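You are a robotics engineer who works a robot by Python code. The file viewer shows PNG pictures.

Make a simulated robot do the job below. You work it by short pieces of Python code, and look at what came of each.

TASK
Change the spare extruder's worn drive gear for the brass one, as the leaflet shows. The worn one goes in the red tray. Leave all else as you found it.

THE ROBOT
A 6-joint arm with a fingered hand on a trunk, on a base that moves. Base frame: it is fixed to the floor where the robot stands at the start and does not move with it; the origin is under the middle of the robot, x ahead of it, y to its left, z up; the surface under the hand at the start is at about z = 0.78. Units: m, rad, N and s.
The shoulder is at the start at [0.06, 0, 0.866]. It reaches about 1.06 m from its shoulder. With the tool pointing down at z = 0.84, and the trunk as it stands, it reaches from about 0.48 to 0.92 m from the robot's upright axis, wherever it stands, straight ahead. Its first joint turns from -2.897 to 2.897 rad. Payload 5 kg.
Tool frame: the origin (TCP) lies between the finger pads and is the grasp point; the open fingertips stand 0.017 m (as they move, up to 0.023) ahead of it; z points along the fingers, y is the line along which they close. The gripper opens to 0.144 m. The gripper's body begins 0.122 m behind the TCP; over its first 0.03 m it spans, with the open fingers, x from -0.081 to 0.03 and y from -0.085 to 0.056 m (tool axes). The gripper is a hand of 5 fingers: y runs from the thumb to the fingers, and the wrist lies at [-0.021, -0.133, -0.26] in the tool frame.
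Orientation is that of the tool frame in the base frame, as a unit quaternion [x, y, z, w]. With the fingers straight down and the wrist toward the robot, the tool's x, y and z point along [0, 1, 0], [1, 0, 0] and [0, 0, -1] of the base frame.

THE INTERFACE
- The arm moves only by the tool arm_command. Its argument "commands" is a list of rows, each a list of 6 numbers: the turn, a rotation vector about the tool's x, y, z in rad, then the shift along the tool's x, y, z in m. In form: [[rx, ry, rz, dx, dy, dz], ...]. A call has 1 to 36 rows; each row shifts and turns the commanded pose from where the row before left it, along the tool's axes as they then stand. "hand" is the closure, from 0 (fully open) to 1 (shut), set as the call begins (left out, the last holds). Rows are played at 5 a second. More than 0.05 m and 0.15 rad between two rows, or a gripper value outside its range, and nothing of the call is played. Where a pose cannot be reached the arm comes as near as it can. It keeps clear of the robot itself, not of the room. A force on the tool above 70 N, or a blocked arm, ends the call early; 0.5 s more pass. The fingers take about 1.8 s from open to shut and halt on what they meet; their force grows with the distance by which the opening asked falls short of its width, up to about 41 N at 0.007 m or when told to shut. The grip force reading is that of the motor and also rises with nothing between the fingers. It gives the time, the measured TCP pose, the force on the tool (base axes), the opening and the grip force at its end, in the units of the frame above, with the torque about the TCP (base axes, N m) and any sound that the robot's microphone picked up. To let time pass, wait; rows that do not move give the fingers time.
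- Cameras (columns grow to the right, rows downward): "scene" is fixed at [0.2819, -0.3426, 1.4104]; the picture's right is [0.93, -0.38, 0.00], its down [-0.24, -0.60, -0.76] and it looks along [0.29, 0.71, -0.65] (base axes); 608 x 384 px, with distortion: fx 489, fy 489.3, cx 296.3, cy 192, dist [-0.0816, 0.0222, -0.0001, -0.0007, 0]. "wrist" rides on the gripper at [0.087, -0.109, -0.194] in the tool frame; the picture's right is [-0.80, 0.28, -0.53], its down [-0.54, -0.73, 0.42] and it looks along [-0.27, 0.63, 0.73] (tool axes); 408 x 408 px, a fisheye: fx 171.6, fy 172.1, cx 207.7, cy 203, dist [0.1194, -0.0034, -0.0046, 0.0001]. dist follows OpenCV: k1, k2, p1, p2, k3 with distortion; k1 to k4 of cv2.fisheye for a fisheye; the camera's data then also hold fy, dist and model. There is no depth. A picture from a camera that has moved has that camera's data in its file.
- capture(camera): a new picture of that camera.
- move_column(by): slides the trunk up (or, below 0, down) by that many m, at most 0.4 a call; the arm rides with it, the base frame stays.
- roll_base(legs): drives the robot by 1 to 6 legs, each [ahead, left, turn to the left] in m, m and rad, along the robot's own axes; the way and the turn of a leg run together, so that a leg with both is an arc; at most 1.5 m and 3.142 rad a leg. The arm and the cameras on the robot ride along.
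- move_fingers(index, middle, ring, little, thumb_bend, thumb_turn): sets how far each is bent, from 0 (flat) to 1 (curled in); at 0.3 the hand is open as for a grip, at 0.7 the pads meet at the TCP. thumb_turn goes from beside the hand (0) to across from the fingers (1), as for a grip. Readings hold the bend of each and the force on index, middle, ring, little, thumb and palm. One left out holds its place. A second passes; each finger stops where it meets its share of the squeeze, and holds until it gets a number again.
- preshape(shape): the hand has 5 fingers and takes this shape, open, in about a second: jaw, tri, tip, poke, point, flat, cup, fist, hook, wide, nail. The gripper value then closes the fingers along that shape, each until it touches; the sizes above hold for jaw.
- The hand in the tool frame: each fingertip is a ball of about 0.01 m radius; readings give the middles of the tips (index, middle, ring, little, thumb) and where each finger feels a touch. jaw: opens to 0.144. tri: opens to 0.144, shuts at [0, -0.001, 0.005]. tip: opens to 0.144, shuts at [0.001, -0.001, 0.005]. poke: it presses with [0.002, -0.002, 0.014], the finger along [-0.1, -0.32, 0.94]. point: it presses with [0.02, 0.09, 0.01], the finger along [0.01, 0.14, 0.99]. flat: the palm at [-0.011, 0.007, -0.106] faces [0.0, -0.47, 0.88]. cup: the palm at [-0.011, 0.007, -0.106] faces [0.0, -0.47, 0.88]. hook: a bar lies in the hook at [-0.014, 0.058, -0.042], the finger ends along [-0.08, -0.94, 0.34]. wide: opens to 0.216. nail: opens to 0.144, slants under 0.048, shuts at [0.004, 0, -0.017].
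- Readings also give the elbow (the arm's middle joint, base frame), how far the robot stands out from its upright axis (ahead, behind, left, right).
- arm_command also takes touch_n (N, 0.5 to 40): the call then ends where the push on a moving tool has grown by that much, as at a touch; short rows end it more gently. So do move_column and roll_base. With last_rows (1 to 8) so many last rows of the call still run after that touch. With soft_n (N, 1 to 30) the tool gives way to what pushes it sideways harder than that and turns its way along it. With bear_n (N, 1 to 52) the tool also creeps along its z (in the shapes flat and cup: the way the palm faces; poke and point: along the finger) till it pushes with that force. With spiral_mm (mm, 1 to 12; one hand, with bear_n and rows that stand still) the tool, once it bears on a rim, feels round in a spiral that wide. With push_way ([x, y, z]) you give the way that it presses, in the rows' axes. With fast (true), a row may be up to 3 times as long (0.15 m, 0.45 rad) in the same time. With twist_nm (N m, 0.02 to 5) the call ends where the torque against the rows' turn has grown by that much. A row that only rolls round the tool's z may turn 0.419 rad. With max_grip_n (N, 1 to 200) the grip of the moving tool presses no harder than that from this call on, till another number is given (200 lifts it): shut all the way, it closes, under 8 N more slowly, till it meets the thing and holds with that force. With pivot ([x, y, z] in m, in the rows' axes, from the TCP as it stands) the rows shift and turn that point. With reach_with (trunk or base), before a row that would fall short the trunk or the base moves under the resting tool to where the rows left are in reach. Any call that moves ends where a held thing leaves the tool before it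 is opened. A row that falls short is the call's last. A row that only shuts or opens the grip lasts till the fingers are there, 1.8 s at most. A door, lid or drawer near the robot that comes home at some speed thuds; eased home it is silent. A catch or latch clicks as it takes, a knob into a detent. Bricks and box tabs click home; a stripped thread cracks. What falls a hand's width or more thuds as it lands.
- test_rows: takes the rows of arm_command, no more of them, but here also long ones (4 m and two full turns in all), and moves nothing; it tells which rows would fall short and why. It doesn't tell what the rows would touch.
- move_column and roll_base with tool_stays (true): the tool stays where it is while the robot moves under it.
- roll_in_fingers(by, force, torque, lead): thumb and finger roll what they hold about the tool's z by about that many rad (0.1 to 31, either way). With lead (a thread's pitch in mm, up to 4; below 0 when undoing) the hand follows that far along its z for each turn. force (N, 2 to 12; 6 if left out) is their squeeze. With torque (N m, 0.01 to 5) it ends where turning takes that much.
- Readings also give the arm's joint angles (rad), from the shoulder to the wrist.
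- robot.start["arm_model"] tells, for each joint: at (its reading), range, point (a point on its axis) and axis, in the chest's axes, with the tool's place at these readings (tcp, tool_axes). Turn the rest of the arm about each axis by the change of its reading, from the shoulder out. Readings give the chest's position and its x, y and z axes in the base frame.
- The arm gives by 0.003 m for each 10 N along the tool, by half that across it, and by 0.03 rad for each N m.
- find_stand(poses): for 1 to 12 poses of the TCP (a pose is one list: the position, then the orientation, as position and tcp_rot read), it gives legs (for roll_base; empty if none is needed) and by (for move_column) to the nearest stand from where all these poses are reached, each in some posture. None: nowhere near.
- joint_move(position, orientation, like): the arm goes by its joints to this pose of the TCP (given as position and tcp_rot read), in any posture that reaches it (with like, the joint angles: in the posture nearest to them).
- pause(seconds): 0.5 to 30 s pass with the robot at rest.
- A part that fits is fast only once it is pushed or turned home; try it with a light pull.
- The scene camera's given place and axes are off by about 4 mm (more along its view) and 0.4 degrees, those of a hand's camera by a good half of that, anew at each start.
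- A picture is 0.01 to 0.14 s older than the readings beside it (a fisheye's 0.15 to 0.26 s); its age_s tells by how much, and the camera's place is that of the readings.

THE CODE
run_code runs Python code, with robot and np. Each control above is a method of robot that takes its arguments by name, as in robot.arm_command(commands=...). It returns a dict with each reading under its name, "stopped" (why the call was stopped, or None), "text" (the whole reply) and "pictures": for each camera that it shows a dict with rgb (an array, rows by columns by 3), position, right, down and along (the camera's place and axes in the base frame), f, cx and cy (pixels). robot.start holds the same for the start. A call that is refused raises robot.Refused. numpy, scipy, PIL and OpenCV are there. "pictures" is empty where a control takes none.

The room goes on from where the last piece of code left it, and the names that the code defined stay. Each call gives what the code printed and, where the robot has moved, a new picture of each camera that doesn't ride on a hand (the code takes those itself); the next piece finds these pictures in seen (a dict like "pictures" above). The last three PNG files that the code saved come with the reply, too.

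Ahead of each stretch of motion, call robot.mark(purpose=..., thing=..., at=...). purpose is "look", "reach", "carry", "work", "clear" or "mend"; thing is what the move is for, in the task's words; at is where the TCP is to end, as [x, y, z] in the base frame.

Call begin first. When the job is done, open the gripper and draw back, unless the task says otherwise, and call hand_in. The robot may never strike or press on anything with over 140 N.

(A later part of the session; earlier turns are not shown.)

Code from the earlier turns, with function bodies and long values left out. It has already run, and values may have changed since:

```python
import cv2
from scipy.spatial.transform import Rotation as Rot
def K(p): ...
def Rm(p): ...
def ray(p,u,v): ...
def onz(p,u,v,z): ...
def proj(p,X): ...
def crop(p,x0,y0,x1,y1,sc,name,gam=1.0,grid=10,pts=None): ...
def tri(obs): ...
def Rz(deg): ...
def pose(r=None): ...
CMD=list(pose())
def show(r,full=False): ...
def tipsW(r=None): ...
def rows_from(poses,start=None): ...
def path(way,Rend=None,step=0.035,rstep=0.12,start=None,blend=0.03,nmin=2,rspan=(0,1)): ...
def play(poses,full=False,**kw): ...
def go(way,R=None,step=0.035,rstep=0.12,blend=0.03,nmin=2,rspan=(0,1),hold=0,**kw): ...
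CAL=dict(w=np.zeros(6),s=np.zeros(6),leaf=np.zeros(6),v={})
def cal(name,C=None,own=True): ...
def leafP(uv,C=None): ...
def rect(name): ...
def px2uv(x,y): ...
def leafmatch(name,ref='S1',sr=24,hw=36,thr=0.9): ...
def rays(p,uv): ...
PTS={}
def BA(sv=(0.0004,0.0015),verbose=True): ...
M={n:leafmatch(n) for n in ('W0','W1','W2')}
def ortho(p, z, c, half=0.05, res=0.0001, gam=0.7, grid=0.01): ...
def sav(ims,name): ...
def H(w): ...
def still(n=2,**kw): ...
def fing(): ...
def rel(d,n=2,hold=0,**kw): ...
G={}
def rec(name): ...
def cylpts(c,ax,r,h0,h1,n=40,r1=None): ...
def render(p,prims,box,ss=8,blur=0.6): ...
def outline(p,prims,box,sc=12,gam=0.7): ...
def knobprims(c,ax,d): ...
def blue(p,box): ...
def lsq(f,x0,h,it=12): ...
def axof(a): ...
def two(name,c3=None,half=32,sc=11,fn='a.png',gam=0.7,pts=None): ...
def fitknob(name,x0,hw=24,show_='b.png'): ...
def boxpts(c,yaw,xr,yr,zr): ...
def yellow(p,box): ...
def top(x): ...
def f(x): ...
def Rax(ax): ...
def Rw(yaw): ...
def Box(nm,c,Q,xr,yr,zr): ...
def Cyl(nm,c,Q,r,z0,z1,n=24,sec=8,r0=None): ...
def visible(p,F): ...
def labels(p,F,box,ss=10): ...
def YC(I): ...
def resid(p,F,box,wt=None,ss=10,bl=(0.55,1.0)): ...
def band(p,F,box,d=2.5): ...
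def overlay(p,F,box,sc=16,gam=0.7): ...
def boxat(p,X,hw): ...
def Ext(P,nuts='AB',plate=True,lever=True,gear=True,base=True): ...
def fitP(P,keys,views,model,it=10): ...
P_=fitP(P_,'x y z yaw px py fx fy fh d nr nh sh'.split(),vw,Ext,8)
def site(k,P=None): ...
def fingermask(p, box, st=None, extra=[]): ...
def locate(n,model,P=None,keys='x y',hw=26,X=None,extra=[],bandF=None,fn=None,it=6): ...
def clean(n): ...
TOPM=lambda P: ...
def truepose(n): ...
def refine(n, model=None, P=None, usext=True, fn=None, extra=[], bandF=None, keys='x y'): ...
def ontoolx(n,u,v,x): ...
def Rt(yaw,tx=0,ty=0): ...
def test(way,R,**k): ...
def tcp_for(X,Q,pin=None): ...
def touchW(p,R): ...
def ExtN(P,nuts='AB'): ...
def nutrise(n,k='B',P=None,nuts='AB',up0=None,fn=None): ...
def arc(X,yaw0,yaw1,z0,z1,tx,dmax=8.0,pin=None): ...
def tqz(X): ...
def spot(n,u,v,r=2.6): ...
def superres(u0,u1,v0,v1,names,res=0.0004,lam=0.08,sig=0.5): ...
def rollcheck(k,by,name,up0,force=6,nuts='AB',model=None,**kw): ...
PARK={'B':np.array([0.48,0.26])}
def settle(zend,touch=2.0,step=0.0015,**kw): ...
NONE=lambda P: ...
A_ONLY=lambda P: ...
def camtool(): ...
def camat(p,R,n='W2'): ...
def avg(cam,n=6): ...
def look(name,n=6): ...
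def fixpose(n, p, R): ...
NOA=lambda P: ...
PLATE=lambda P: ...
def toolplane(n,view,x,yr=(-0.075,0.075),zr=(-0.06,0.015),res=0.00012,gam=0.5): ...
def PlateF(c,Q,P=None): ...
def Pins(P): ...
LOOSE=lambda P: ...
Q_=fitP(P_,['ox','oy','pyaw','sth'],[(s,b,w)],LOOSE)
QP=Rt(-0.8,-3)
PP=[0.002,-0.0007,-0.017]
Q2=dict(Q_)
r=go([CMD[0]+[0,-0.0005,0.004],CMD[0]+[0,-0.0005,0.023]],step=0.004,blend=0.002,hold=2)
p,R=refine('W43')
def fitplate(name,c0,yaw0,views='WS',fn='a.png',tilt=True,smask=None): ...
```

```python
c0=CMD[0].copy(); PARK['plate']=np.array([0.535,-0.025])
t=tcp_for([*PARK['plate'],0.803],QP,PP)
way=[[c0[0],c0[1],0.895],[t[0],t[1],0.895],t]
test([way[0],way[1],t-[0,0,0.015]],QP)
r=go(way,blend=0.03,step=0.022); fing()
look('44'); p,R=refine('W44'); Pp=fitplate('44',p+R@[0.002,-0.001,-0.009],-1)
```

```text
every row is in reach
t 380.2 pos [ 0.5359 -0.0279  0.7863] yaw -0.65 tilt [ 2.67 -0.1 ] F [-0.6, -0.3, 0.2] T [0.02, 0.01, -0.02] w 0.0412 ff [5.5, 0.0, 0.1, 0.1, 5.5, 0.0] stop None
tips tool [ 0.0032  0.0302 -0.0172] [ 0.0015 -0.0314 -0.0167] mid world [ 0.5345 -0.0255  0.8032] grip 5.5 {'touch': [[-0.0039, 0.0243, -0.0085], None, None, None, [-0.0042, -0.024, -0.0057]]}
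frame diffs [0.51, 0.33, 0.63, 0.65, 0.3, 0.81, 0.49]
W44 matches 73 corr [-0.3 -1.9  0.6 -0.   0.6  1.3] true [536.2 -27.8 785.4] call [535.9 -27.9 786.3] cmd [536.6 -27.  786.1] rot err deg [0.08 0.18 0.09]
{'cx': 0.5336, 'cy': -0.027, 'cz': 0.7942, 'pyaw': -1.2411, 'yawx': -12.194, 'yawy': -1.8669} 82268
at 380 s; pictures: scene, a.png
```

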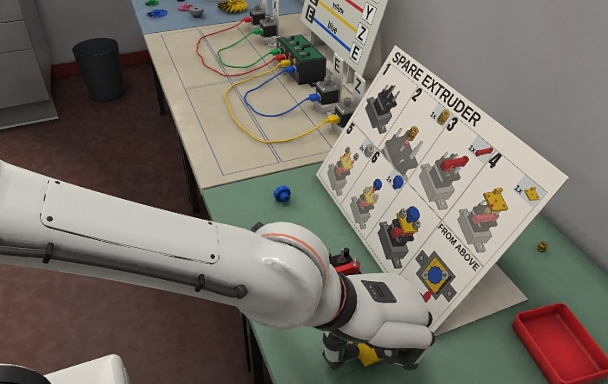

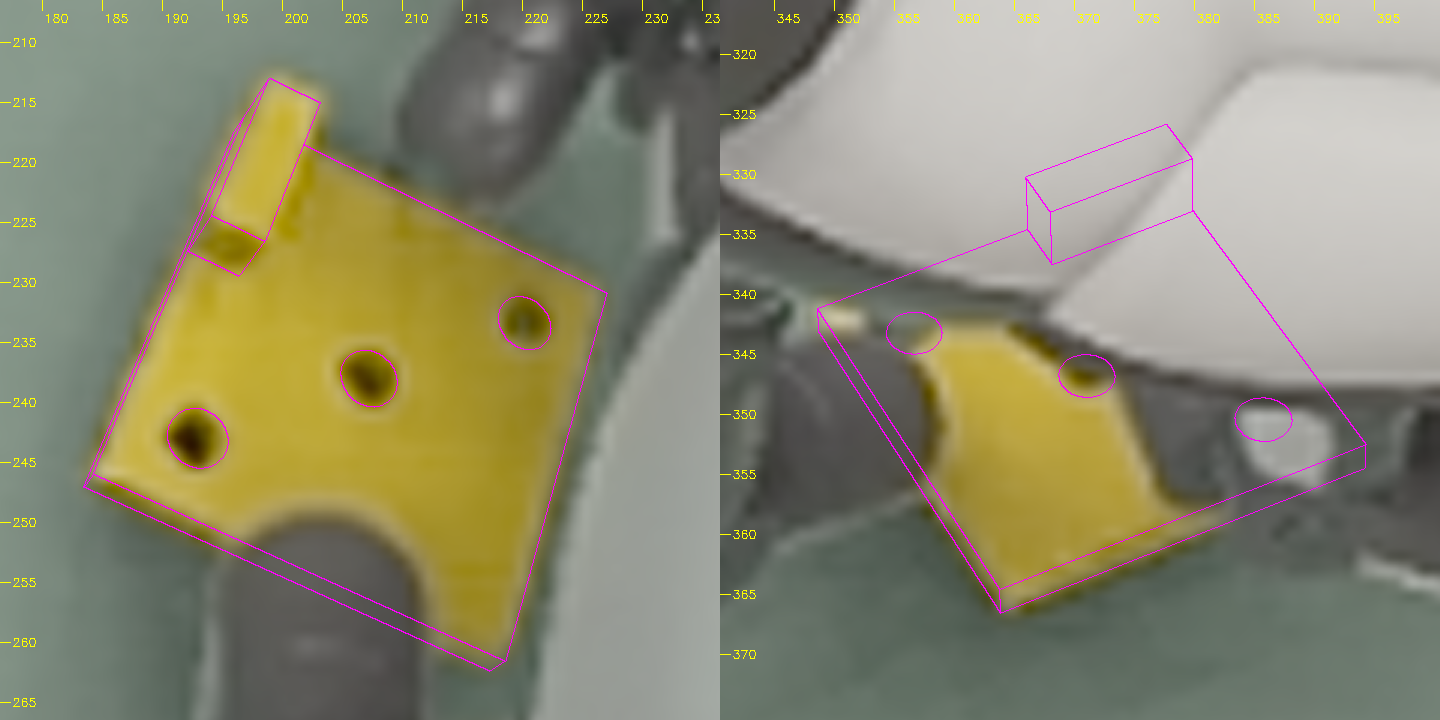

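```python
CMD[0]=0.5*(CMD[0]+p)
r=settle(0.770,touch=2.5,step=0.0015); fing()
look('45'); p,R=refine('W45'); touchW(p,R); Pp=fitplate('45',p+R@[0.002,-0.001,-0.009],-1,views='W')
```

```text
t 382.7 pos [ 0.5356 -0.027   0.7751] yaw -0.65 tilt [ 2.67 -0.1 ] F [-0.6, 0.6, 0.9] T [0.02, 0.02, -0.01] w 0.0411 ff [5.4, 0.0, 0.1, 0.0, 5.2, 0.0] stop stopped in row 10: the force on the tool changed by as much as was asked; the commanded pose now lies on the row's line, as far along as the tool got
tips tool [ 0.0017  0.0315 -0.017 ] [ 0.003  -0.0319 -0.0178] mid world [ 0.5346 -0.0246  0.7925] grip 6.5 {'touch': [[-0.0032, 0.0238, -0.0078], None, None, None, [-0.0024, -0.0243, -0.0074]]}
frame diffs [0.42, 0.4, 0.32, 0.31, 0.36, 0.67, 0.35]
W45 matches 70 corr [-0.1 -1.5 -0.5 -0.1  0.   0. ] true [536.  -27.  774.9] call [535.6 -27.  775.1] cmd [536.4 -27.4 775.1] rot err deg [0.05 0.25 0.11]
touch world [array([ 0.5594, -0.0305,  0.7838]), array([ 0.5113, -0.0291,  0.7811])]
{'cx': 0.5327, 'cy': -0.0254, 'cz': 0.787, 'pyaw': -1.844, 'yawx': 0.4006, 'yawy': 0.6247} 44585
at 383 s; pictures: scene, a.png
```

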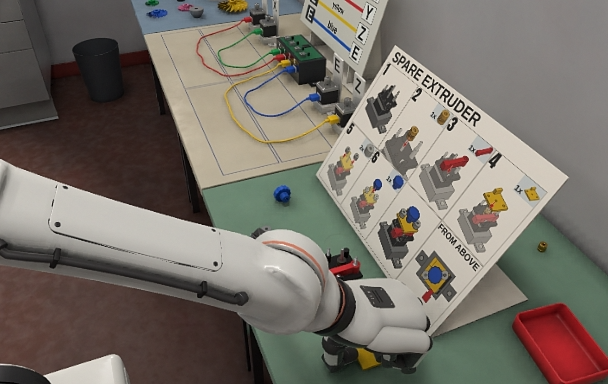

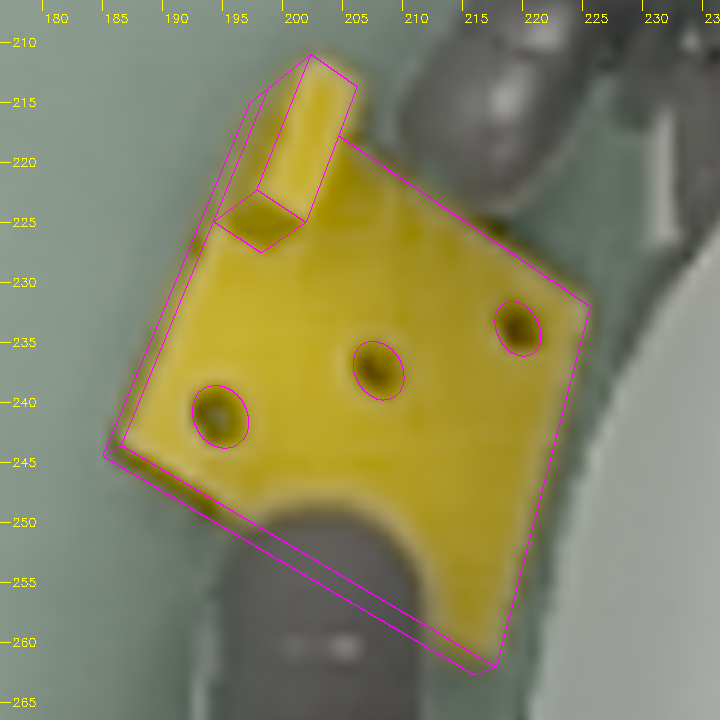

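```python
CMD[0]=p.copy(); G['platepark']=dict(p=p.copy(),R=R.copy())
robot.mark(purpose='clear',thing='yellow plate',at=[0.536,-0.027,0.80])
r=still(2,hand=H(0.048)); fing()
robot.mark(purpose='reach',thing='red lever',at=[0.505,0.08,0.833])
QL=Rt(-91.3,-5); c0=CMD[0].copy(); t=tcp_for([0.505,0.080,0.895],QL)
way=[[c0[0],c0[1],0.885],t]
test(way,QL,blend=0.05,rspan=(0.15,1))
r=go(way,QL,blend=0.05,step=0.03,rstep=0.135,rspan=(0.15,1),hold=2); fing()
look('46'); p,R=refine('W46')
two('46',np.array([0.53,0.088,0.845]),36,11,gam=.5)
```

```text
t 384.2 pos [ 0.5368 -0.0276  0.7755] yaw -0.64 tilt [ 2.75 -0.18] F [1.8, 0.4, 3.4] T [-0.07, 0.14, 0.01] w 0.0499 ff [0.1, 0.0, 0.0, 0.0, 3.7, 0.0] stop None
tips tool [ 0.0022  0.0354 -0.0137] [ 0.0023 -0.0362 -0.0167] mid world [ 0.5357 -0.0253  0.7907] grip 0.1 {'mean force': [0.64, 0.08, 2.44], 'touch': [None, None, None, None, [-0.0026, -0.0289, -0.0043]]}
every row is in reach
t 388.5 pos [0.5022 0.081  0.8776] yaw -91.38 tilt [-0.06 -5.15] F [0.0, 0.4, -0.9] T [0.01, -0.01, -0.02] w 0.0502 ff [0.0, 0.0, 0.0, 0.0, 0.1, 0.0] stop None
tips tool [ 0.002   0.0361 -0.0135] [ 0.0011 -0.0366 -0.0161] mid world [0.5038 0.0825 0.8923] grip 0.0 {'mean force': [-0.58, 0.1, 0.22]}
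frame diffs [0.36, 0.42, 0.47, 0.45, 0.76, 0.44, 0.39]
W46 matches 40 corr [-0.4 -2.1  1.4 -0.3  0.8 -0.6] true [501.6  77.  878.4] call [502.2  81.  877.6] cmd [501.5  78.6 878.1] rot err deg [-0.33 -0.17 -0.22]
at 389 s; pictures: scene, a.png
```

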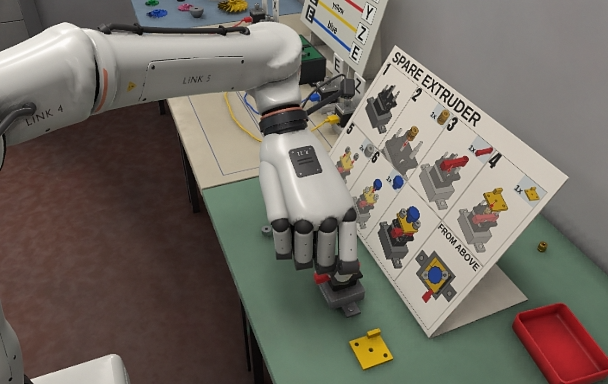

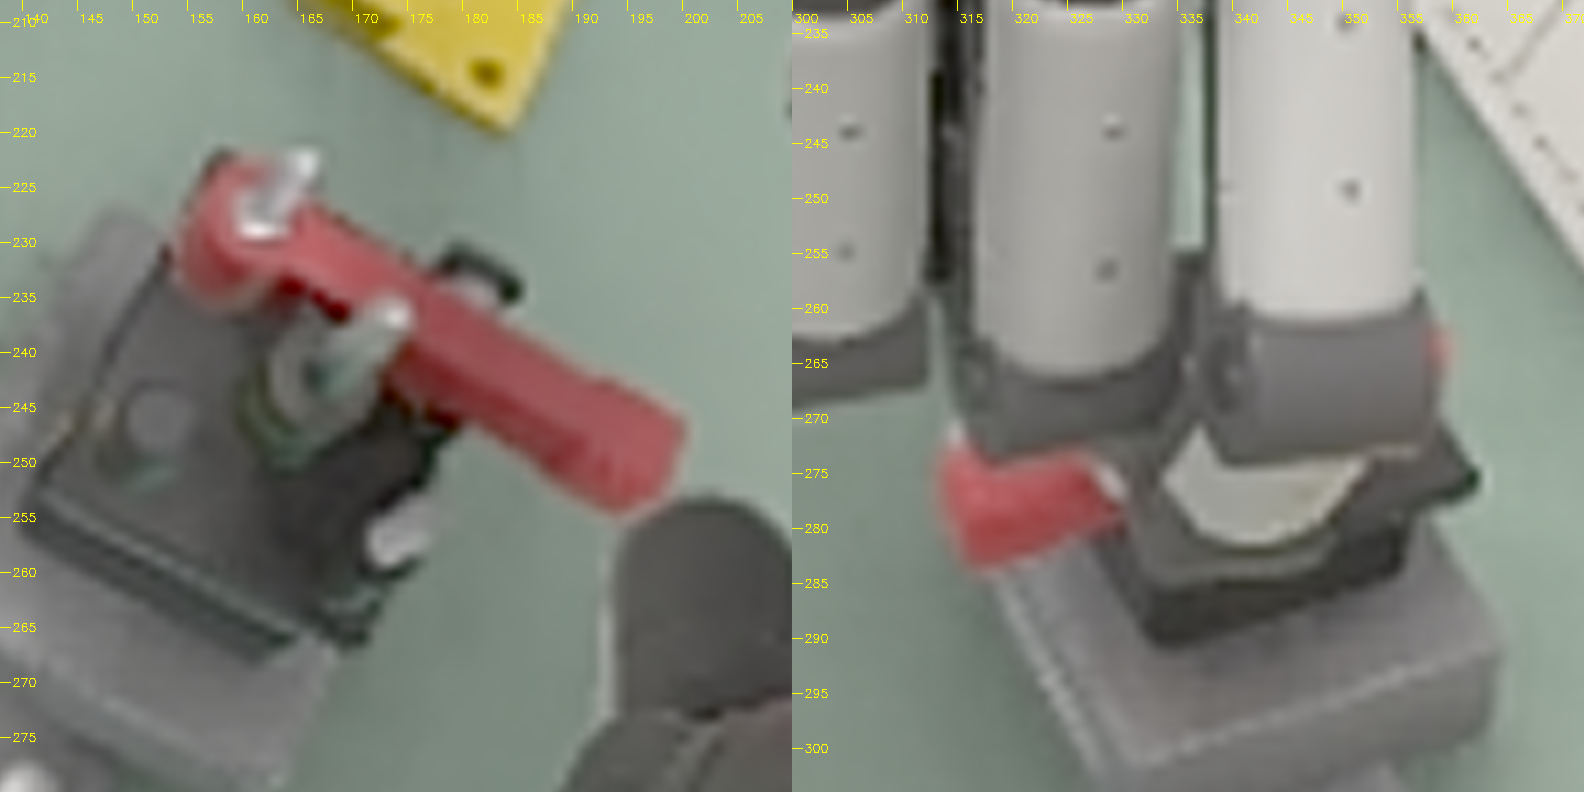

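```python
def Prism(nm,c,Q,poly,z0,z1):
    poly=np.array(poly,float); n=len(poly); lo=np.c_[poly,np.full(n,z0)]@Q.T+c; hi=np.c_[poly,np.full(n,z1)]@Q.T+c; F=[]
    for i in range(n):
        j=(i+1)%n; e=poly[j]-poly[i]; F.append((f'{nm}f{i}',np.array([lo[i],lo[j],hi[j],hi[i]]),Q@[e[1],-e[0],0]))
    return F+[(nm+'b',lo,-Q[:,2]),(nm+'t',hi,Q[:,2])]
P_.update(bz=-.0195,bx=.0235,by0=-.032,by1=.0235,lh=.012,lz=-.0055,lw=.0045,hw=.0068,hr=.007,ll=.065,l1=.050,l2=.052,gr=.007,gh=.0145,sr=.005,pr=.0035,kx0=-.023,kx1=-.011,ky0=-.032,ky1=-.026,kh=.009)
def LeverF(c,Q,P):
    # c: centre of the hub's top face; the handle lies along -x of Q
    h=P['lh']; F=Cyl('hub',c,Q,P['hr'],-h,0)+Prism('bar',c,Q,[(-P['l1'],-P['lw']),(-.005,-P['lw']),(-.005,P['lw']),(-P['l1'],P['lw'])],-h,0)
    F+=Prism('han',c,Q,[(-P['ll'],-P['hw']),(-P['l2'],-P['hw']),(-P['l1'],-P['lw']),(-P['l1'],P['lw']),(-P['l2'],P['hw']),(-P['ll'],P['hw'])],-h,0)
    tops=[('levt',f[1],f[2]) for f in F if f[0].endswith('t')]
    return [f for f in F if not f[0].endswith('t')]+tops+Cyl('lho',c,Q,.0038,0,0)
def GearF(c,Q,P,nm='g'): return Cyl(nm,c,Q,P['gr'],-P['gh'],0)+Cyl(nm+'h',c,Q,.0027,0,0)
def Open(P,camy,lever=True,gear=True):
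    c=site('C',P);Q=Rw(P['yaw']);d=P['d'];I=np.eye(3);bz=P['bz']
    F=Box('base',c,Q,(-.029,.029),(-.034,.034),(P['gz']-.02,P['gz']))+Box('mot',c,Q,(-.02,.02),(-.02,.02),(P['gz'],bz-.004))+Box('body',c,Q,(-P['bx'],P['bx']),(P['by0'],P['by1']),(bz-.004,bz))
    L=[Box('blk',c,Q,(P['kx0'],P['kx1']),(P['ky0'],P['ky1']),(bz,bz+P['kh']))]
    B=site('B',P)
    L.append((LeverF(B+[0,0,P['lz']],Rw(P['yaw']+P['lyaw']),P) if lever else [])+Cyl('pB',B,I,P['pr'],P['lz'] if lever else bz,-.004)+Cyl('sB',B,I,.0025,-.004,P['sth']))
    L.append((GearF(c+[0,0,bz+P['gh']+P.get('gup',0)],I,P) if gear else [])+Cyl('sh',c,I,.0025,bz+(P['gh']+P.get('gup',0) if gear else 0),P['sh']))
    L.append(Cyl('oC',c+Q@[d,d,0],I,P['sr'],bz,-.004)+Cyl('oA',site('A',P),I,P['sr'],bz,-.004)+Cyl('sA',site('A',P),I,.0025,-.004,P['sth']))
    return F+sum(L if camy>c[1]-0.01 else L[::-1],[])
def fitM(P,keys,views,it=10):
    # views: (camera, box, weight, model)
    h=[.4 if 'yaw' in k else .0002 for k in keys]
    def f(x):
        Q=dict(P);Q.update(zip(keys,x)); return np.concatenate([resid(p,m(Q),b,w) for p,b,w,m in views])
    x,c=lsq(f,[P[k] for k in keys],h,it); Q=dict(P);Q.update(zip(keys,x)); print({k:round(float(v),4) for k,v in zip(keys,x)},round(c)); return Q
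OPENW=lambda P:Open(P,1.0)
PINSO=lambda P:[f for f in Open(P,1.0) if f[0][:2] in('sB','pB','sh','sA','le','hu','ba','ha','gt','gs','oC','oA') and not f[0].startswith('base')]
sav([overlay(cal('W46'),OPENW(P_),(135,212,210,275),12,.5),overlay(cal('S43'),Open(P_,-1),(305,240,370,303),12,.5)],'a.png')
w=cal('W46'); sav([ortho(w,.853,(.53,.09),.045,0.0001,.5),ortho(w,.84,(.53,.09),.045,0.0001,.5)],'b.png')
```

```text
at 389 s; pictures: a.png, b.png
```

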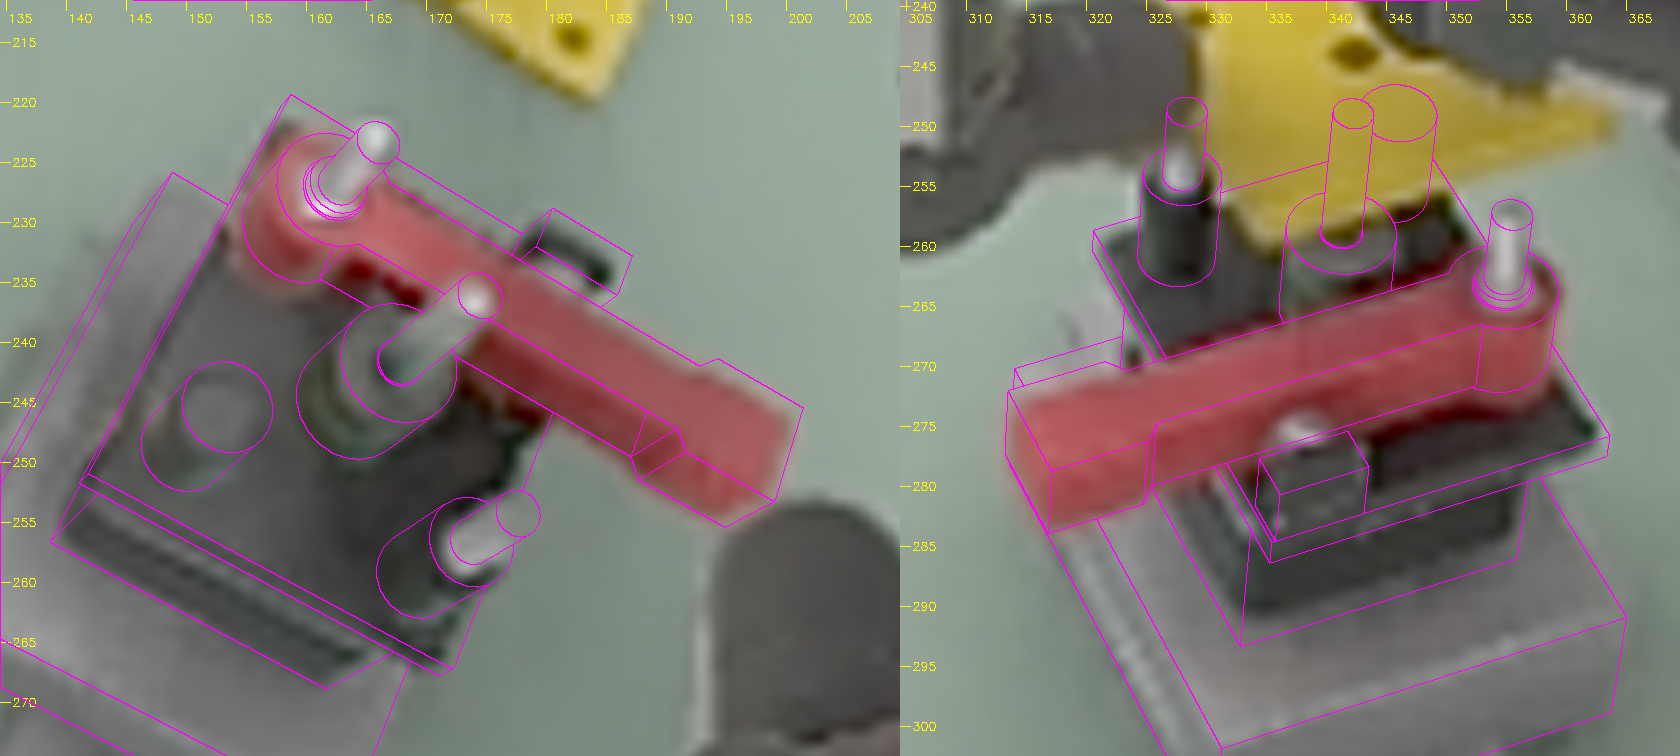

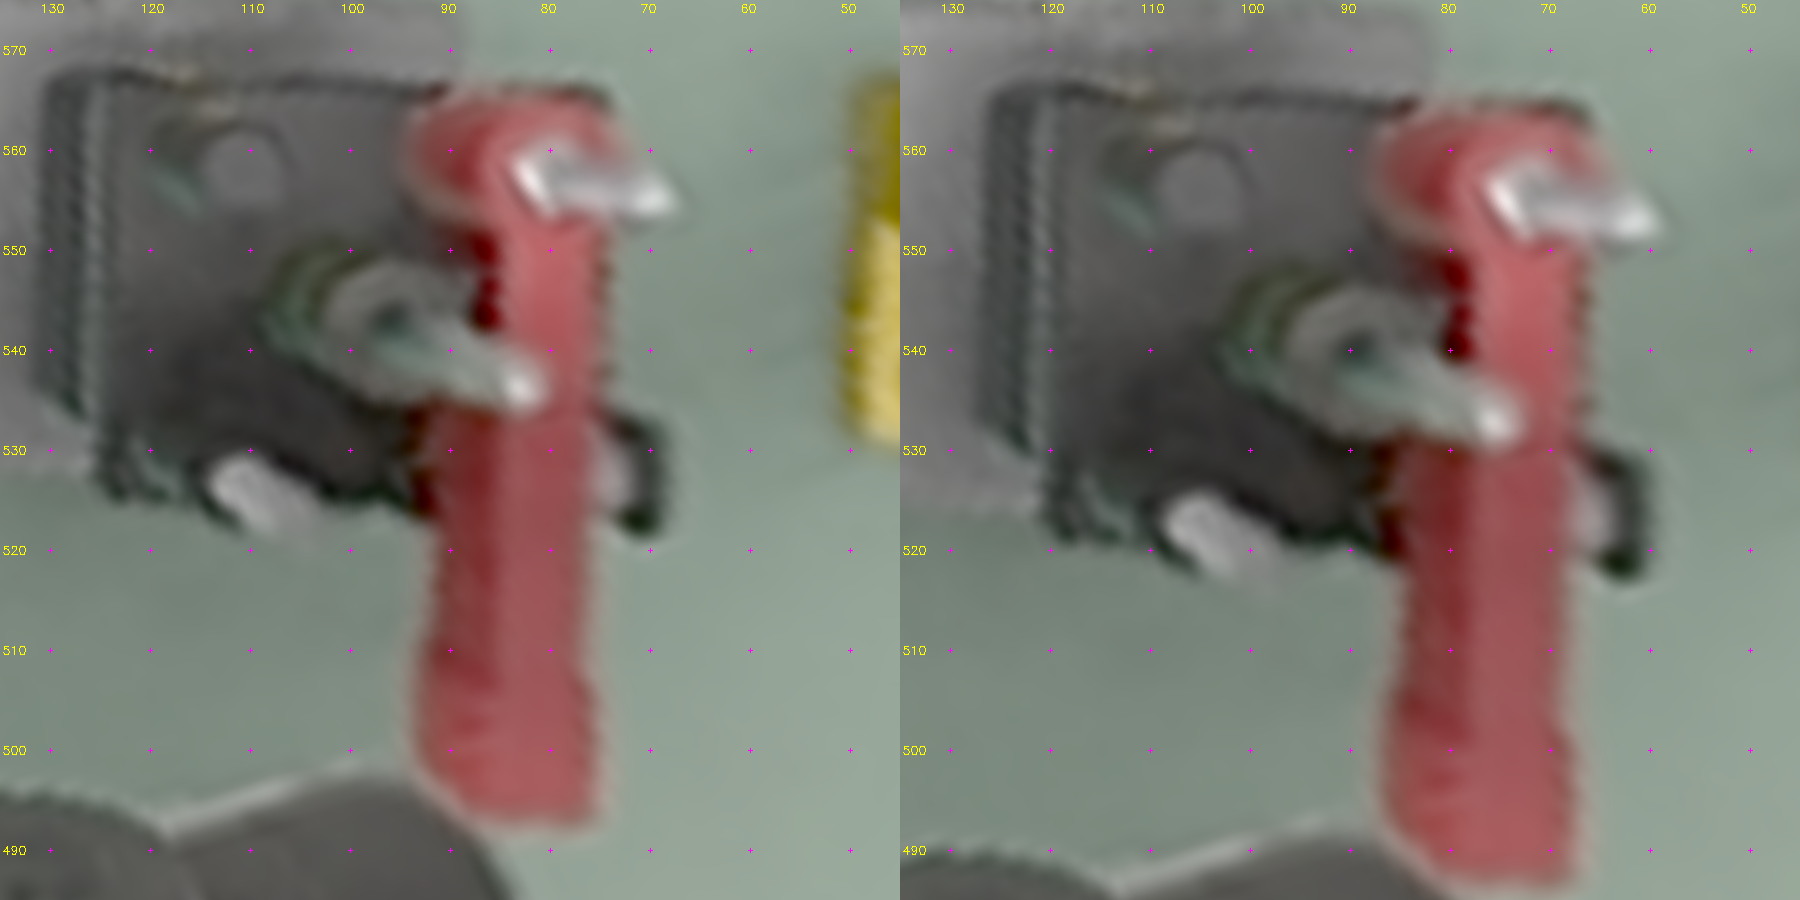

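```python
def vw_(n,model,bandF,hw=38,X=None,extra=None,d=2.5):
    c=cal(n); b=boxat(c,site('C')+[-0.008,-0.005,-0.008] if X is None else X,hw); w=band(c,bandF,b,d)
    if n[0]=='W': w=w*~fingermask(c,b)
    if extra is not None: gy,gx=np.mgrid[b[1]:b[3],b[0]:b[2]]; w=w*extra(gx,gy)
    return (c,b,w,model)
for it in range(2):
    Q_=fitM(P_,['x','y'],[vw_('W46',OPENW,PINSO(P_))],6)
    PTS['ext']=[o for o in PTS['ext'] if o[0]!='W46']+[('W46',tuple(proj(cal('W46'),site('C',Q_))[0]),0.2)]
    for n in list(M):
        if n not in ('W0','W1','W2','W3','W5','W6','W7','W8','W9','W10','W15','W16','W39','W46','W44','W32'): M.pop(n)
    X=BA(sv=(0.0009,0.002),verbose=False)['ext']; P_.update(x=X[0],y=X[1],z=X[2]); print('w',(CAL['w']*1000).round(1),'s',(CAL['s']*1000).round(1),'W46',(CAL['v']['W46']*1000).round(1))
    LEV=lambda P:LeverF(site('B',P)+[0,0,P['lz']],Rw(P['yaw']+P['lyaw']),P)
    vs=[vw_('W46',OPENW,PINSO(P_)),vw_('S43',lambda P:Open(P,-1),LEV(P_),extra=lambda gx,gy:gy>261)]
    P_=fitM(P_,'lz lh lw hw hr ll l1 l2 lyaw gr gh bz sr sth'.split(),vs,6)
sav([overlay(cal('W46'),OPENW(P_),(135,212,210,275),12,.5),overlay(cal('S43'),Open(P_,-1),(305,240,370,303),12,.5)],'a.png')
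p,R=truepose('W46'); print(p,CMD[0])
```

```text
{'x': 0.5425, 'y': 0.096} 53970
ext [0.5428 0.0956 0.8584]
w [ 0.2  0.   0.8 -1.7  1.2 -2.6] s [-1.5 -0.5  0.5  2.2 10.7 -2.1] W46 [ 0.3 -0.8  1.3  0.5  1.5 -0.1]
{'lz': -0.0059, 'lh': 0.0129, 'lw': 0.0047, 'hw': 0.0056, 'hr': 0.0077, 'll': 0.0648, 'l1': 0.0494, 'l2': 0.0528, 'lyaw': 0.0669, 'gr': 0.0071, 'gh': 0.0192, 'bz': -0.0231, 'sr': 0.005, 'sth': 0.008} 66265
{'x': 0.5429, 'y': 0.0958} 46203
ext [0.5428 0.0955 0.8585]
w [ 0.2  0.   0.8 -1.7  1.2 -2.6] s [-1.5 -0.4  0.5  2.2 10.7 -2. ] W46 [ 0.3 -0.8  1.3  0.4  1.3 -0.3]
{'lz': -0.0061, 'lh': 0.0127, 'lw': 0.0047, 'hw': 0.0057, 'hr': 0.0078, 'll': 0.0647, 'l1': 0.0486, 'l2': 0.0526, 'lyaw': -0.0328, 'gr': 0.0071, 'gh': 0.0193, 'bz': -0.0233, 'sr': 0.005, 'sth': 0.0077} 69926
[0.50230436 0.07826544 0.87828542] [0.50146729 0.07859814 0.87806469]
at 389 s; pictures: a.png
```

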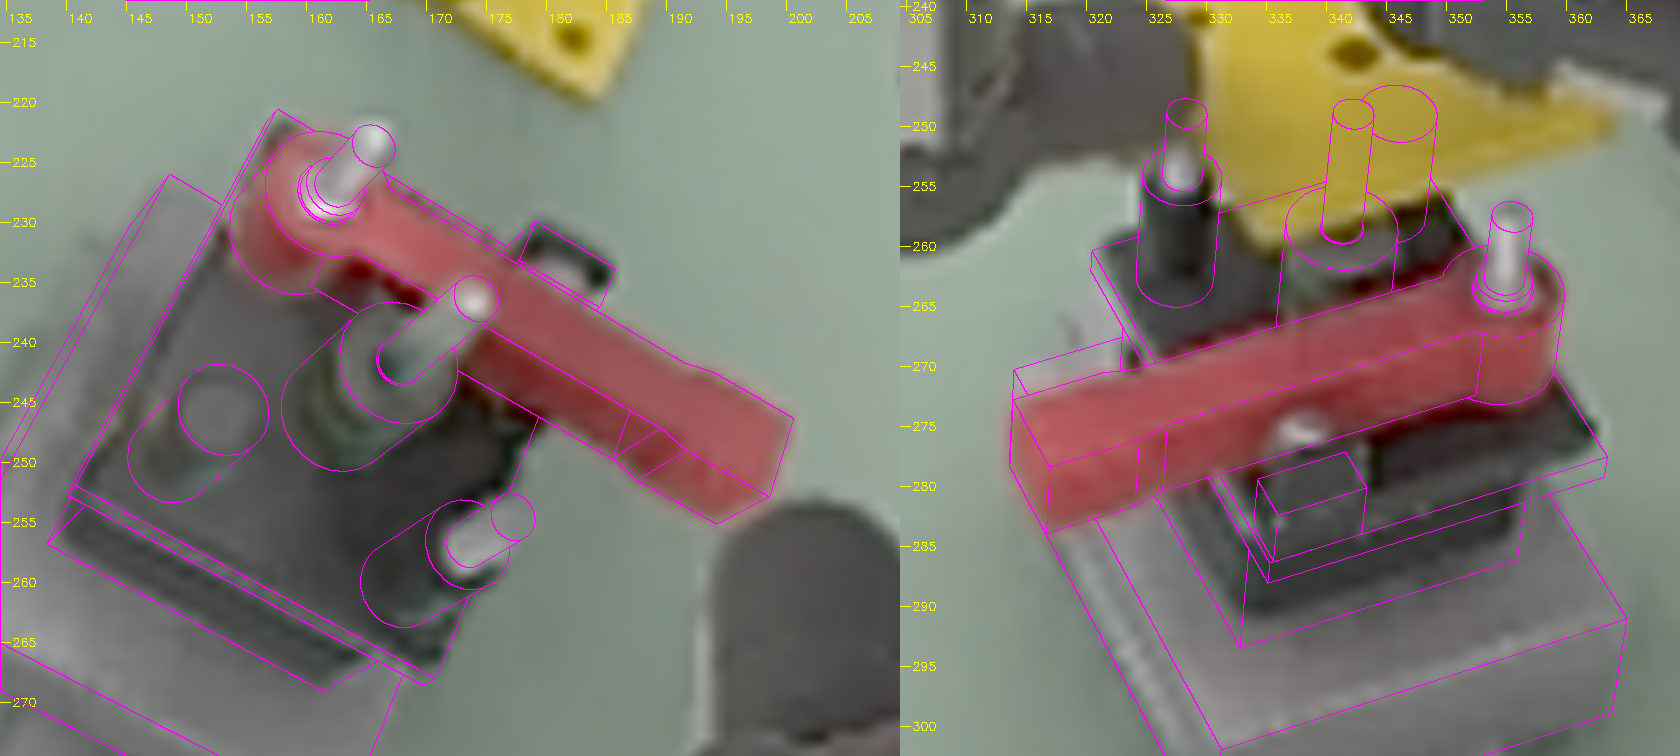

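```python
P_.update(bz=-.0192,gh=.015)
QL=Rt(P_['yaw']-90,-5)
gp=site('B')+Rw(P_['yaw'])@[-0.049,0,0]; print(gp)
CMD[0]=0.3*CMD[0]+0.7*p
PL=[0.004,-0.0005,-0.017]
t=tcp_for([gp[0],gp[1],0.848],QL,PL)
r=go([[t[0],t[1],0.85],t],QL,step=0.011,blend=0.01,hand=H(0.016),hold=2); fing()
look('47'); p,R=refine('W47',OPENW,bandF=PINSO(P_)); print('grip pt in tool',(R.T@(np.r_[gp[:2],0.848]-p)).round(4))
sav(overlay(cal('W47'),OPENW(P_),(150,195,230,265),12,.5),'a.png')
```

```text
[0.50877714 0.08093636 0.85852311]
t 390.4 pos [0.505  0.0806 0.8299] yaw -91.38 tilt [-0.06 -5.15] F [0.2, 0.6, -0.1] T [-0.01, -0.01, -0.01] w 0.0168 ff [0.1, 0.0, 0.0, 0.0, 0.0, 0.1] stop None
tips tool [ 0.0038  0.0173 -0.0156] [ 0.0031 -0.0201 -0.0178] mid world [0.5085 0.0834 0.8464] grip 0.0 {'mean force': [-0.05, 0.01, -0.37]}
frame diffs [0.84, 0.84, 0.84, 0.41, 0.45, 0.6, 1.12]
{'x': 0.5426, 'y': 0.0962} 48451
W47 matches 27 corr [-0.2 -2.6  1.   0.2  2.2  1. ] true [504.7  78.8 831. ] call [505.   80.6 829.9] cmd [504.7  79.  831.1] rot err deg [-0.19 -0.11 -0.07]
grip pt in tool [ 0.0041 -0.0007 -0.0171]
at 390 s; pictures: scene, a.png
```

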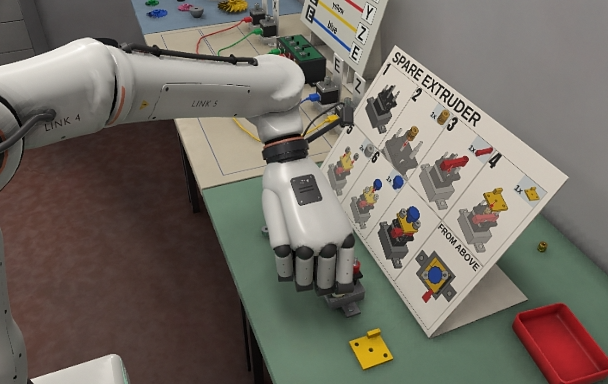

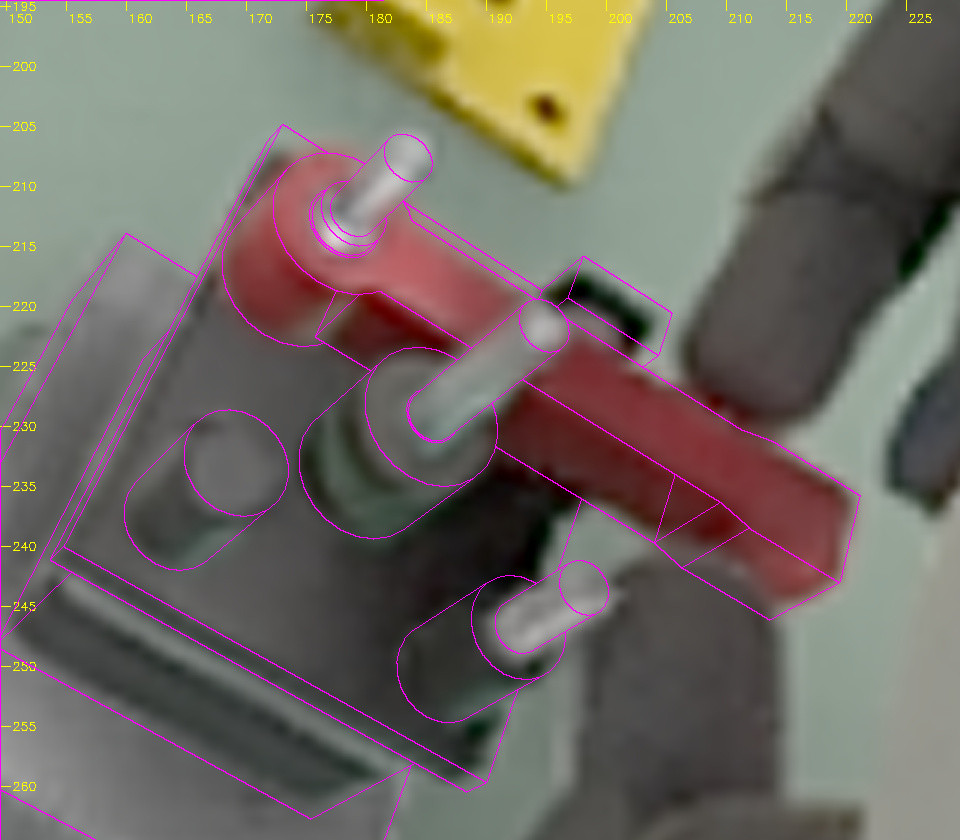

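```python
CMD[0]=p.copy()
r=still(2,hand=1,max_grip_n=11); fing()
look('48'); p,R=refine('W48',OPENW,bandF=PINSO(P_)); touchW(p,R); G['lever']=dict(p=p.copy(),R=R.copy())
sav(overlay(cal('W48'),OPENW(P_),(150,195,230,265),12,.5),'a.png')
```

```text
t 391.7 pos [0.505  0.0805 0.8299] yaw -91.49 tilt [-0.07 -5.15] F [-0.2, -0.1, -0.4] T [0.0, 0.0, -0.01] w 0.01 ff [8.5, 0.1, 0.0, 0.1, 8.3, 0.0] stop None
tips tool [ 0.0038  0.0142 -0.0159] [ 0.0038 -0.0161 -0.0199] mid world [0.5088 0.083  0.8476] grip 11.2 {'mean force': [-0.14, -0.05, 0.17], 'touch': [[0.0031, 0.0063, -0.0174], None, None, None, [0.0033, -0.007, -0.0181]]}
frame diffs [0.56, 0.34, 0.35, 0.99, 0.7, 0.71, 0.64]
{'x': 0.5426, 'y': 0.0962} 44421
W48 matches 27 corr [-0.1 -2.6  0.9  0.1  2.2  1.1] true [504.7  78.7 831.1] call [505.   80.5 829.9] cmd [504.7  78.8 831. ] rot err deg [-0.19 -0.1  -0.08]
touch world [array([0.5077, 0.0739, 0.849 ]), array([0.5082, 0.0872, 0.8485])]
at 392 s; pictures: scene, a.png
```

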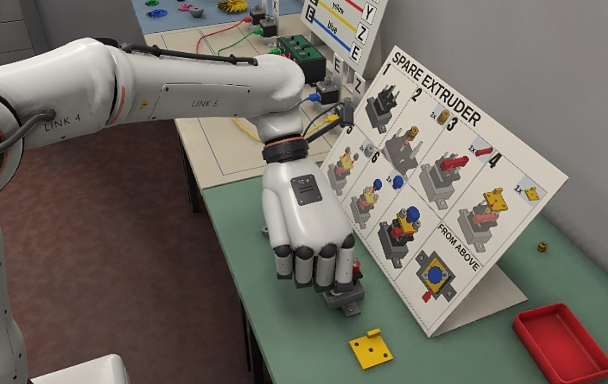

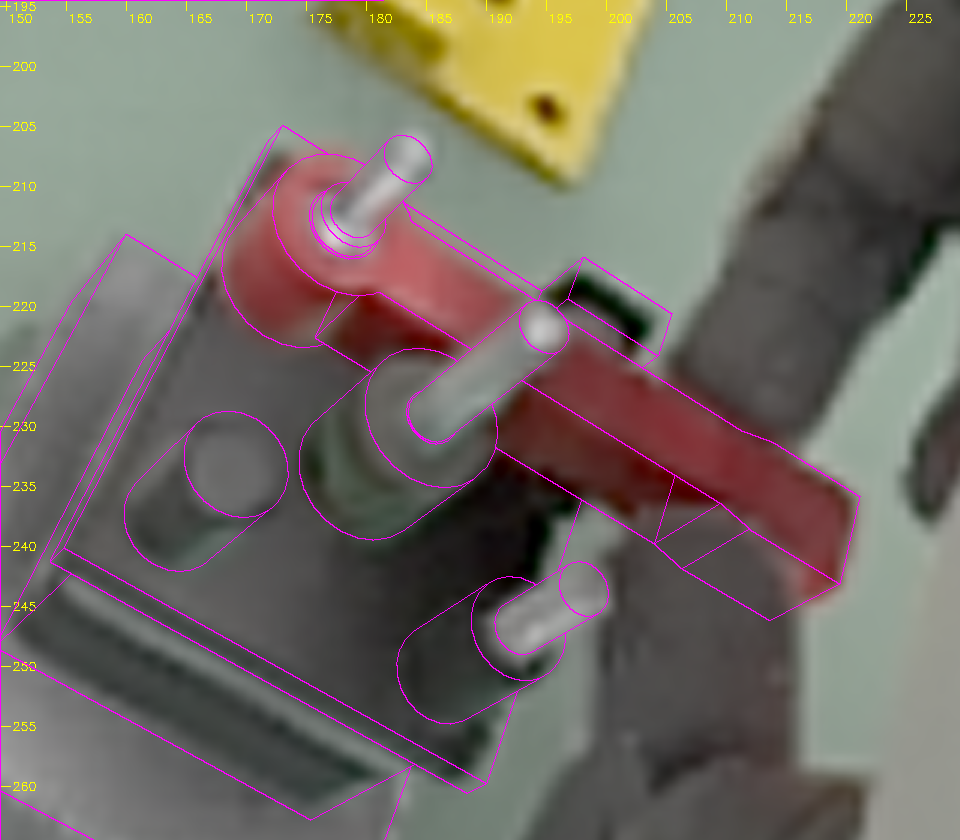

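```python
robot.mark(purpose='carry',thing='red lever',at=[0.47,-0.11,0.775])
r=go([CMD[0]+[0,0,0.005]],step=0.0015,hold=2); fing()
look('49'); p,R=refine('W49',lambda P:Open(P,1,lever=False),bandF=[f for f in Open(P_,1,lever=False) if f[0][:2] in('sA','oA','oC','gs')]); touchW(p,R)
Q2=dict(P_); Q2['lz']+=0.005
sav(overlay(cal('W49'),OPENW(Q2),(150,195,230,265),12,.5),'a.png')
```

```text
t 393.3 pos [0.5038 0.0809 0.8359] yaw -91.38 tilt [-0.06 -5.26] F [0.4, -0.2, -0.4] T [-0.01, 0.0, -0.01] w 0.01 ff [8.6, 0.1, 0.1, 0.0, 8.6, 0.0] stop None
tips tool [ 0.0038  0.0142 -0.0159] [ 0.0038 -0.0161 -0.0199] mid world [0.5076 0.0834 0.8536] grip 11.3 {'mean force': [-0.32, -0.42, -0.2], 'touch': [[0.004, 0.0076, -0.0173], None, None, None, [0.0034, -0.0073, -0.0171]]}
{'x': 0.5432, 'y': 0.096} 8253
W49 matches 31 corr [-0.1 -1.5  0.7  1.4  1.8  0.1] true [504.2  78.6 836.6] call [503.8  80.9 835.9] cmd [504.7  78.8 836. ] rot err deg [-0.14 -0.04  0.01]
touch world [array([0.508 , 0.0725, 0.8546]), array([0.5078, 0.0873, 0.853 ])]
at 393 s; pictures: scene, a.png
```

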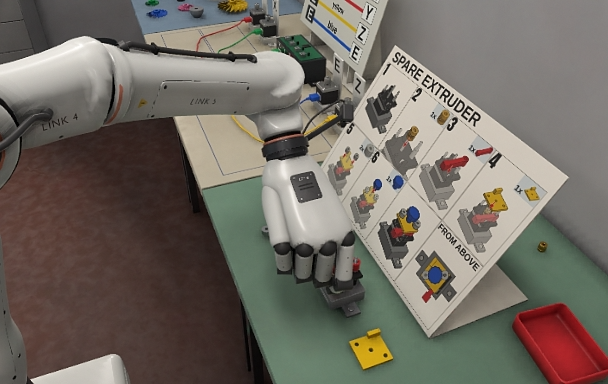

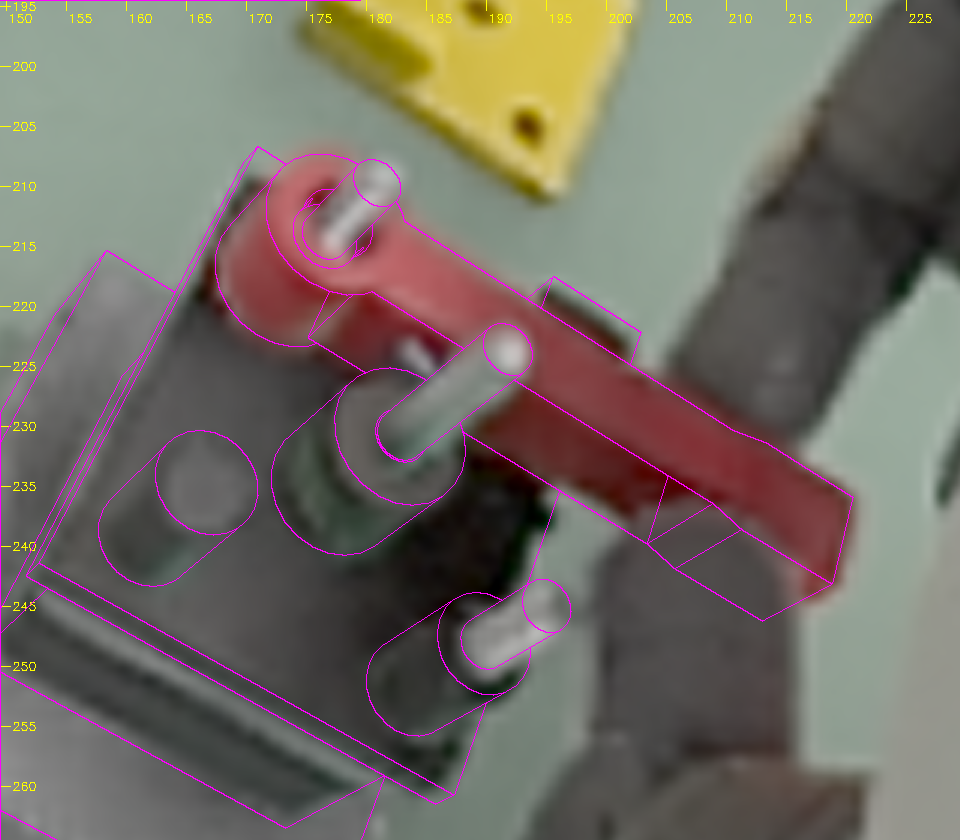

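```python
r=go([CMD[0]+[0,0,0.030]],step=0.006,hold=2); fing()
NOLEV=lambda P:Open(P,1,lever=False)
FIXF=lambda: [f for f in Open(P_,1,lever=False) if f[0][:2] in('sA','oA','oC','gs','pB')]
look('50'); p,R=refine('W50',NOLEV,bandF=FIXF()); touchW(p,R)
def fitlever(name,c0,yaw0,views='W',fn='a.png',keys='cx cy cz pyaw yawx yawy',under=None):
    P=dict(P_); P.update(cx=c0[0],cy=c0[1],cz=c0[2],pyaw=yaw0,yawx=0.,yawy=0.)
    RR=lambda P:Rot.from_euler('xy',[P['yawx'],P['yawy']],degrees=True).as_matrix()@Rw(P['pyaw'])
    lev=lambda P:LeverF(np.array([P['cx'],P['cy'],P['cz']]),RR(P),P)
    mod=lambda P:(under or [])+lev(P)
    vs=[vw_(v+name,mod,lev(P),36,np.array(c0)+Rw(yaw0)@[-.03,0,-.005],d=3.5) for v in views]
    P=fitM(P,keys.split(),vs,12)
    sav([overlay(c,mod(P),b,12,.5) for c,b,w,m in vs],fn); return P
Pl=fitlever('50',site('B')+[0,0,P_['lz']+0.035],P_['yaw'],under=NOLEV(P_))
print('hub in tool',(R.T@(np.array([Pl['cx'],Pl['cy'],Pl['cz']])-p)).round(4),'at pick',(G['lever']['R'].T@(site('B')+[0,0,P_['lz']]-G['lever']['p'])).round(4))
```

```text
t 395.2 pos [0.5043 0.0797 0.8675] yaw -91.38 tilt [-0.06 -5.15] F [0.8, -0.3, 1.5] T [0.01, 0.0, 0.01] w 0.01 ff [8.6, 0.0, 0.0, 0.0, 8.5, 0.1] stop None
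tips tool [ 0.0038  0.0142 -0.0159] [ 0.0038 -0.0161 -0.0199] mid world [0.5081 0.0822 0.8852] grip 10.4 {'mean force': [-0.41, 0.19, -0.01], 'touch': [[0.0031, 0.0075, -0.017], None, None, None, [0.0031, -0.0069, -0.0174]]}
frame diffs [0.72, 0.38, 0.64, 0.57, 0.34, 0.54, 0.45]
{'x': 0.5433, 'y': 0.0961} 21223
W50 matches 44 corr [ 1.1 -1.3  1.4 -0.3  2.8  1. ] true [505.   78.4 867.1] call [504.3  79.7 867.5] cmd [504.7  78.8 866. ] rot err deg [-0.14 -0.02 -0.13]
touch world [array([0.5079, 0.0723, 0.8847]), array([0.5083, 0.0867, 0.8838])]
{'cx': 0.5582, 'cy': 0.079, 'cz': 0.8872, 'pyaw': -1.8226, 'yawx': 0.8897, 'yawy': 1.1103} 94258
hub in tool [ 0.0532 -0.0002 -0.0202] at pick [ 0.053  -0.0005 -0.0214]
at 395 s; pictures: scene, a.png
```

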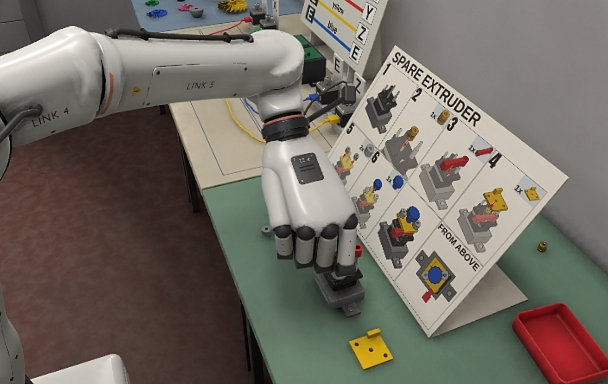

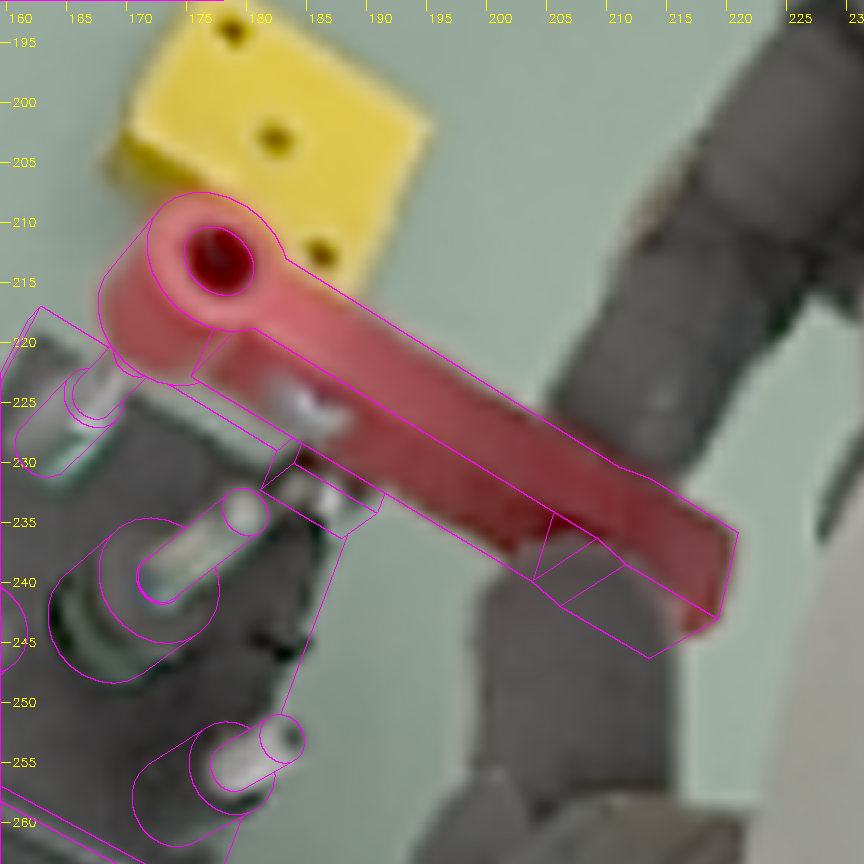

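```python
PARK['lever']=np.array([0.441,0.082])
c0=CMD[0].copy(); t=tcp_for([*PARK['lever'],0.797],QL,PL)
robot.mark(purpose='carry',thing='red lever',at=[float(t[0]),float(t[1]),0.774])
way=[[c0[0]-0.01,c0[1],c0[2]+0.008],[t[0],t[1],c0[2]+0.008],t]
test(way[:2]+[t-[0,0,.01]],QL)
r=go(way,blend=0.018,step=0.018); fing()
r=settle(0.768,step=0.0012); fing()
look('51'); p,R=refine('W51'); touchW(p,R)
Pl=fitlever('51',p+R@[0.0532,-0.0002,-0.0205],P_['yaw'])
```

```text
every row is in reach
t 397.9 pos [0.4358 0.081  0.7803] yaw -91.37 tilt [-0.29 -5.15] F [-0.5, 0.9, 0.5] T [0.03, 0.0, -0.02] w 0.01 ff [8.6, 0.0, 0.0, 0.0, 8.6, 0.1] stop None
tips tool [ 0.0038  0.0142 -0.0159] [ 0.0038 -0.0161 -0.0199] mid world [0.4397 0.0835 0.798 ] grip 10.7 {'touch': [[0.0035, 0.0071, -0.017], None, None, None, [0.0026, -0.0075, -0.0179]]}
t 399.9 pos [0.4364 0.0815 0.7745] yaw -91.36 tilt [-0.41 -5.15] F [0.0, 0.1, 0.3] T [-0.04, 0.01, -0.01] w 0.01 ff [9.0, 0.0, 0.0, 0.0, 9.2, 0.1] stop stopped in row 8: the force on the tool changed by as much as was asked; the commanded pose now lies on the row's line, as far along as the tool got
tips tool [ 0.0038  0.0142 -0.0159] [ 0.0038 -0.0161 -0.0199] mid world [0.4403 0.084  0.7922] grip 11.5 {'touch': [[0.0041, 0.0073, -0.0171], None, None, None, [0.0029, -0.0069, -0.0173]]}
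W51 matches 13 corr [ 0.  -1.8  1.3 -0.1 -0.1 -0.1] true [436.3  80.1 774. ] call [436.4  81.5 774.5] cmd [437.   80.1 774.5] rot err deg [-0.13  0.09 -0.1 ]
touch world [array([0.4403, 0.0743, 0.7917]), array([0.4395, 0.0885, 0.7906])]
{'cx': 0.4897, 'cy': 0.0817, 'cz': 0.7953, 'pyaw': -2.1072, 'yawx': 2.2873, 'yawy': 1.8549} 54903
at 400 s; pictures: scene, a.png
```

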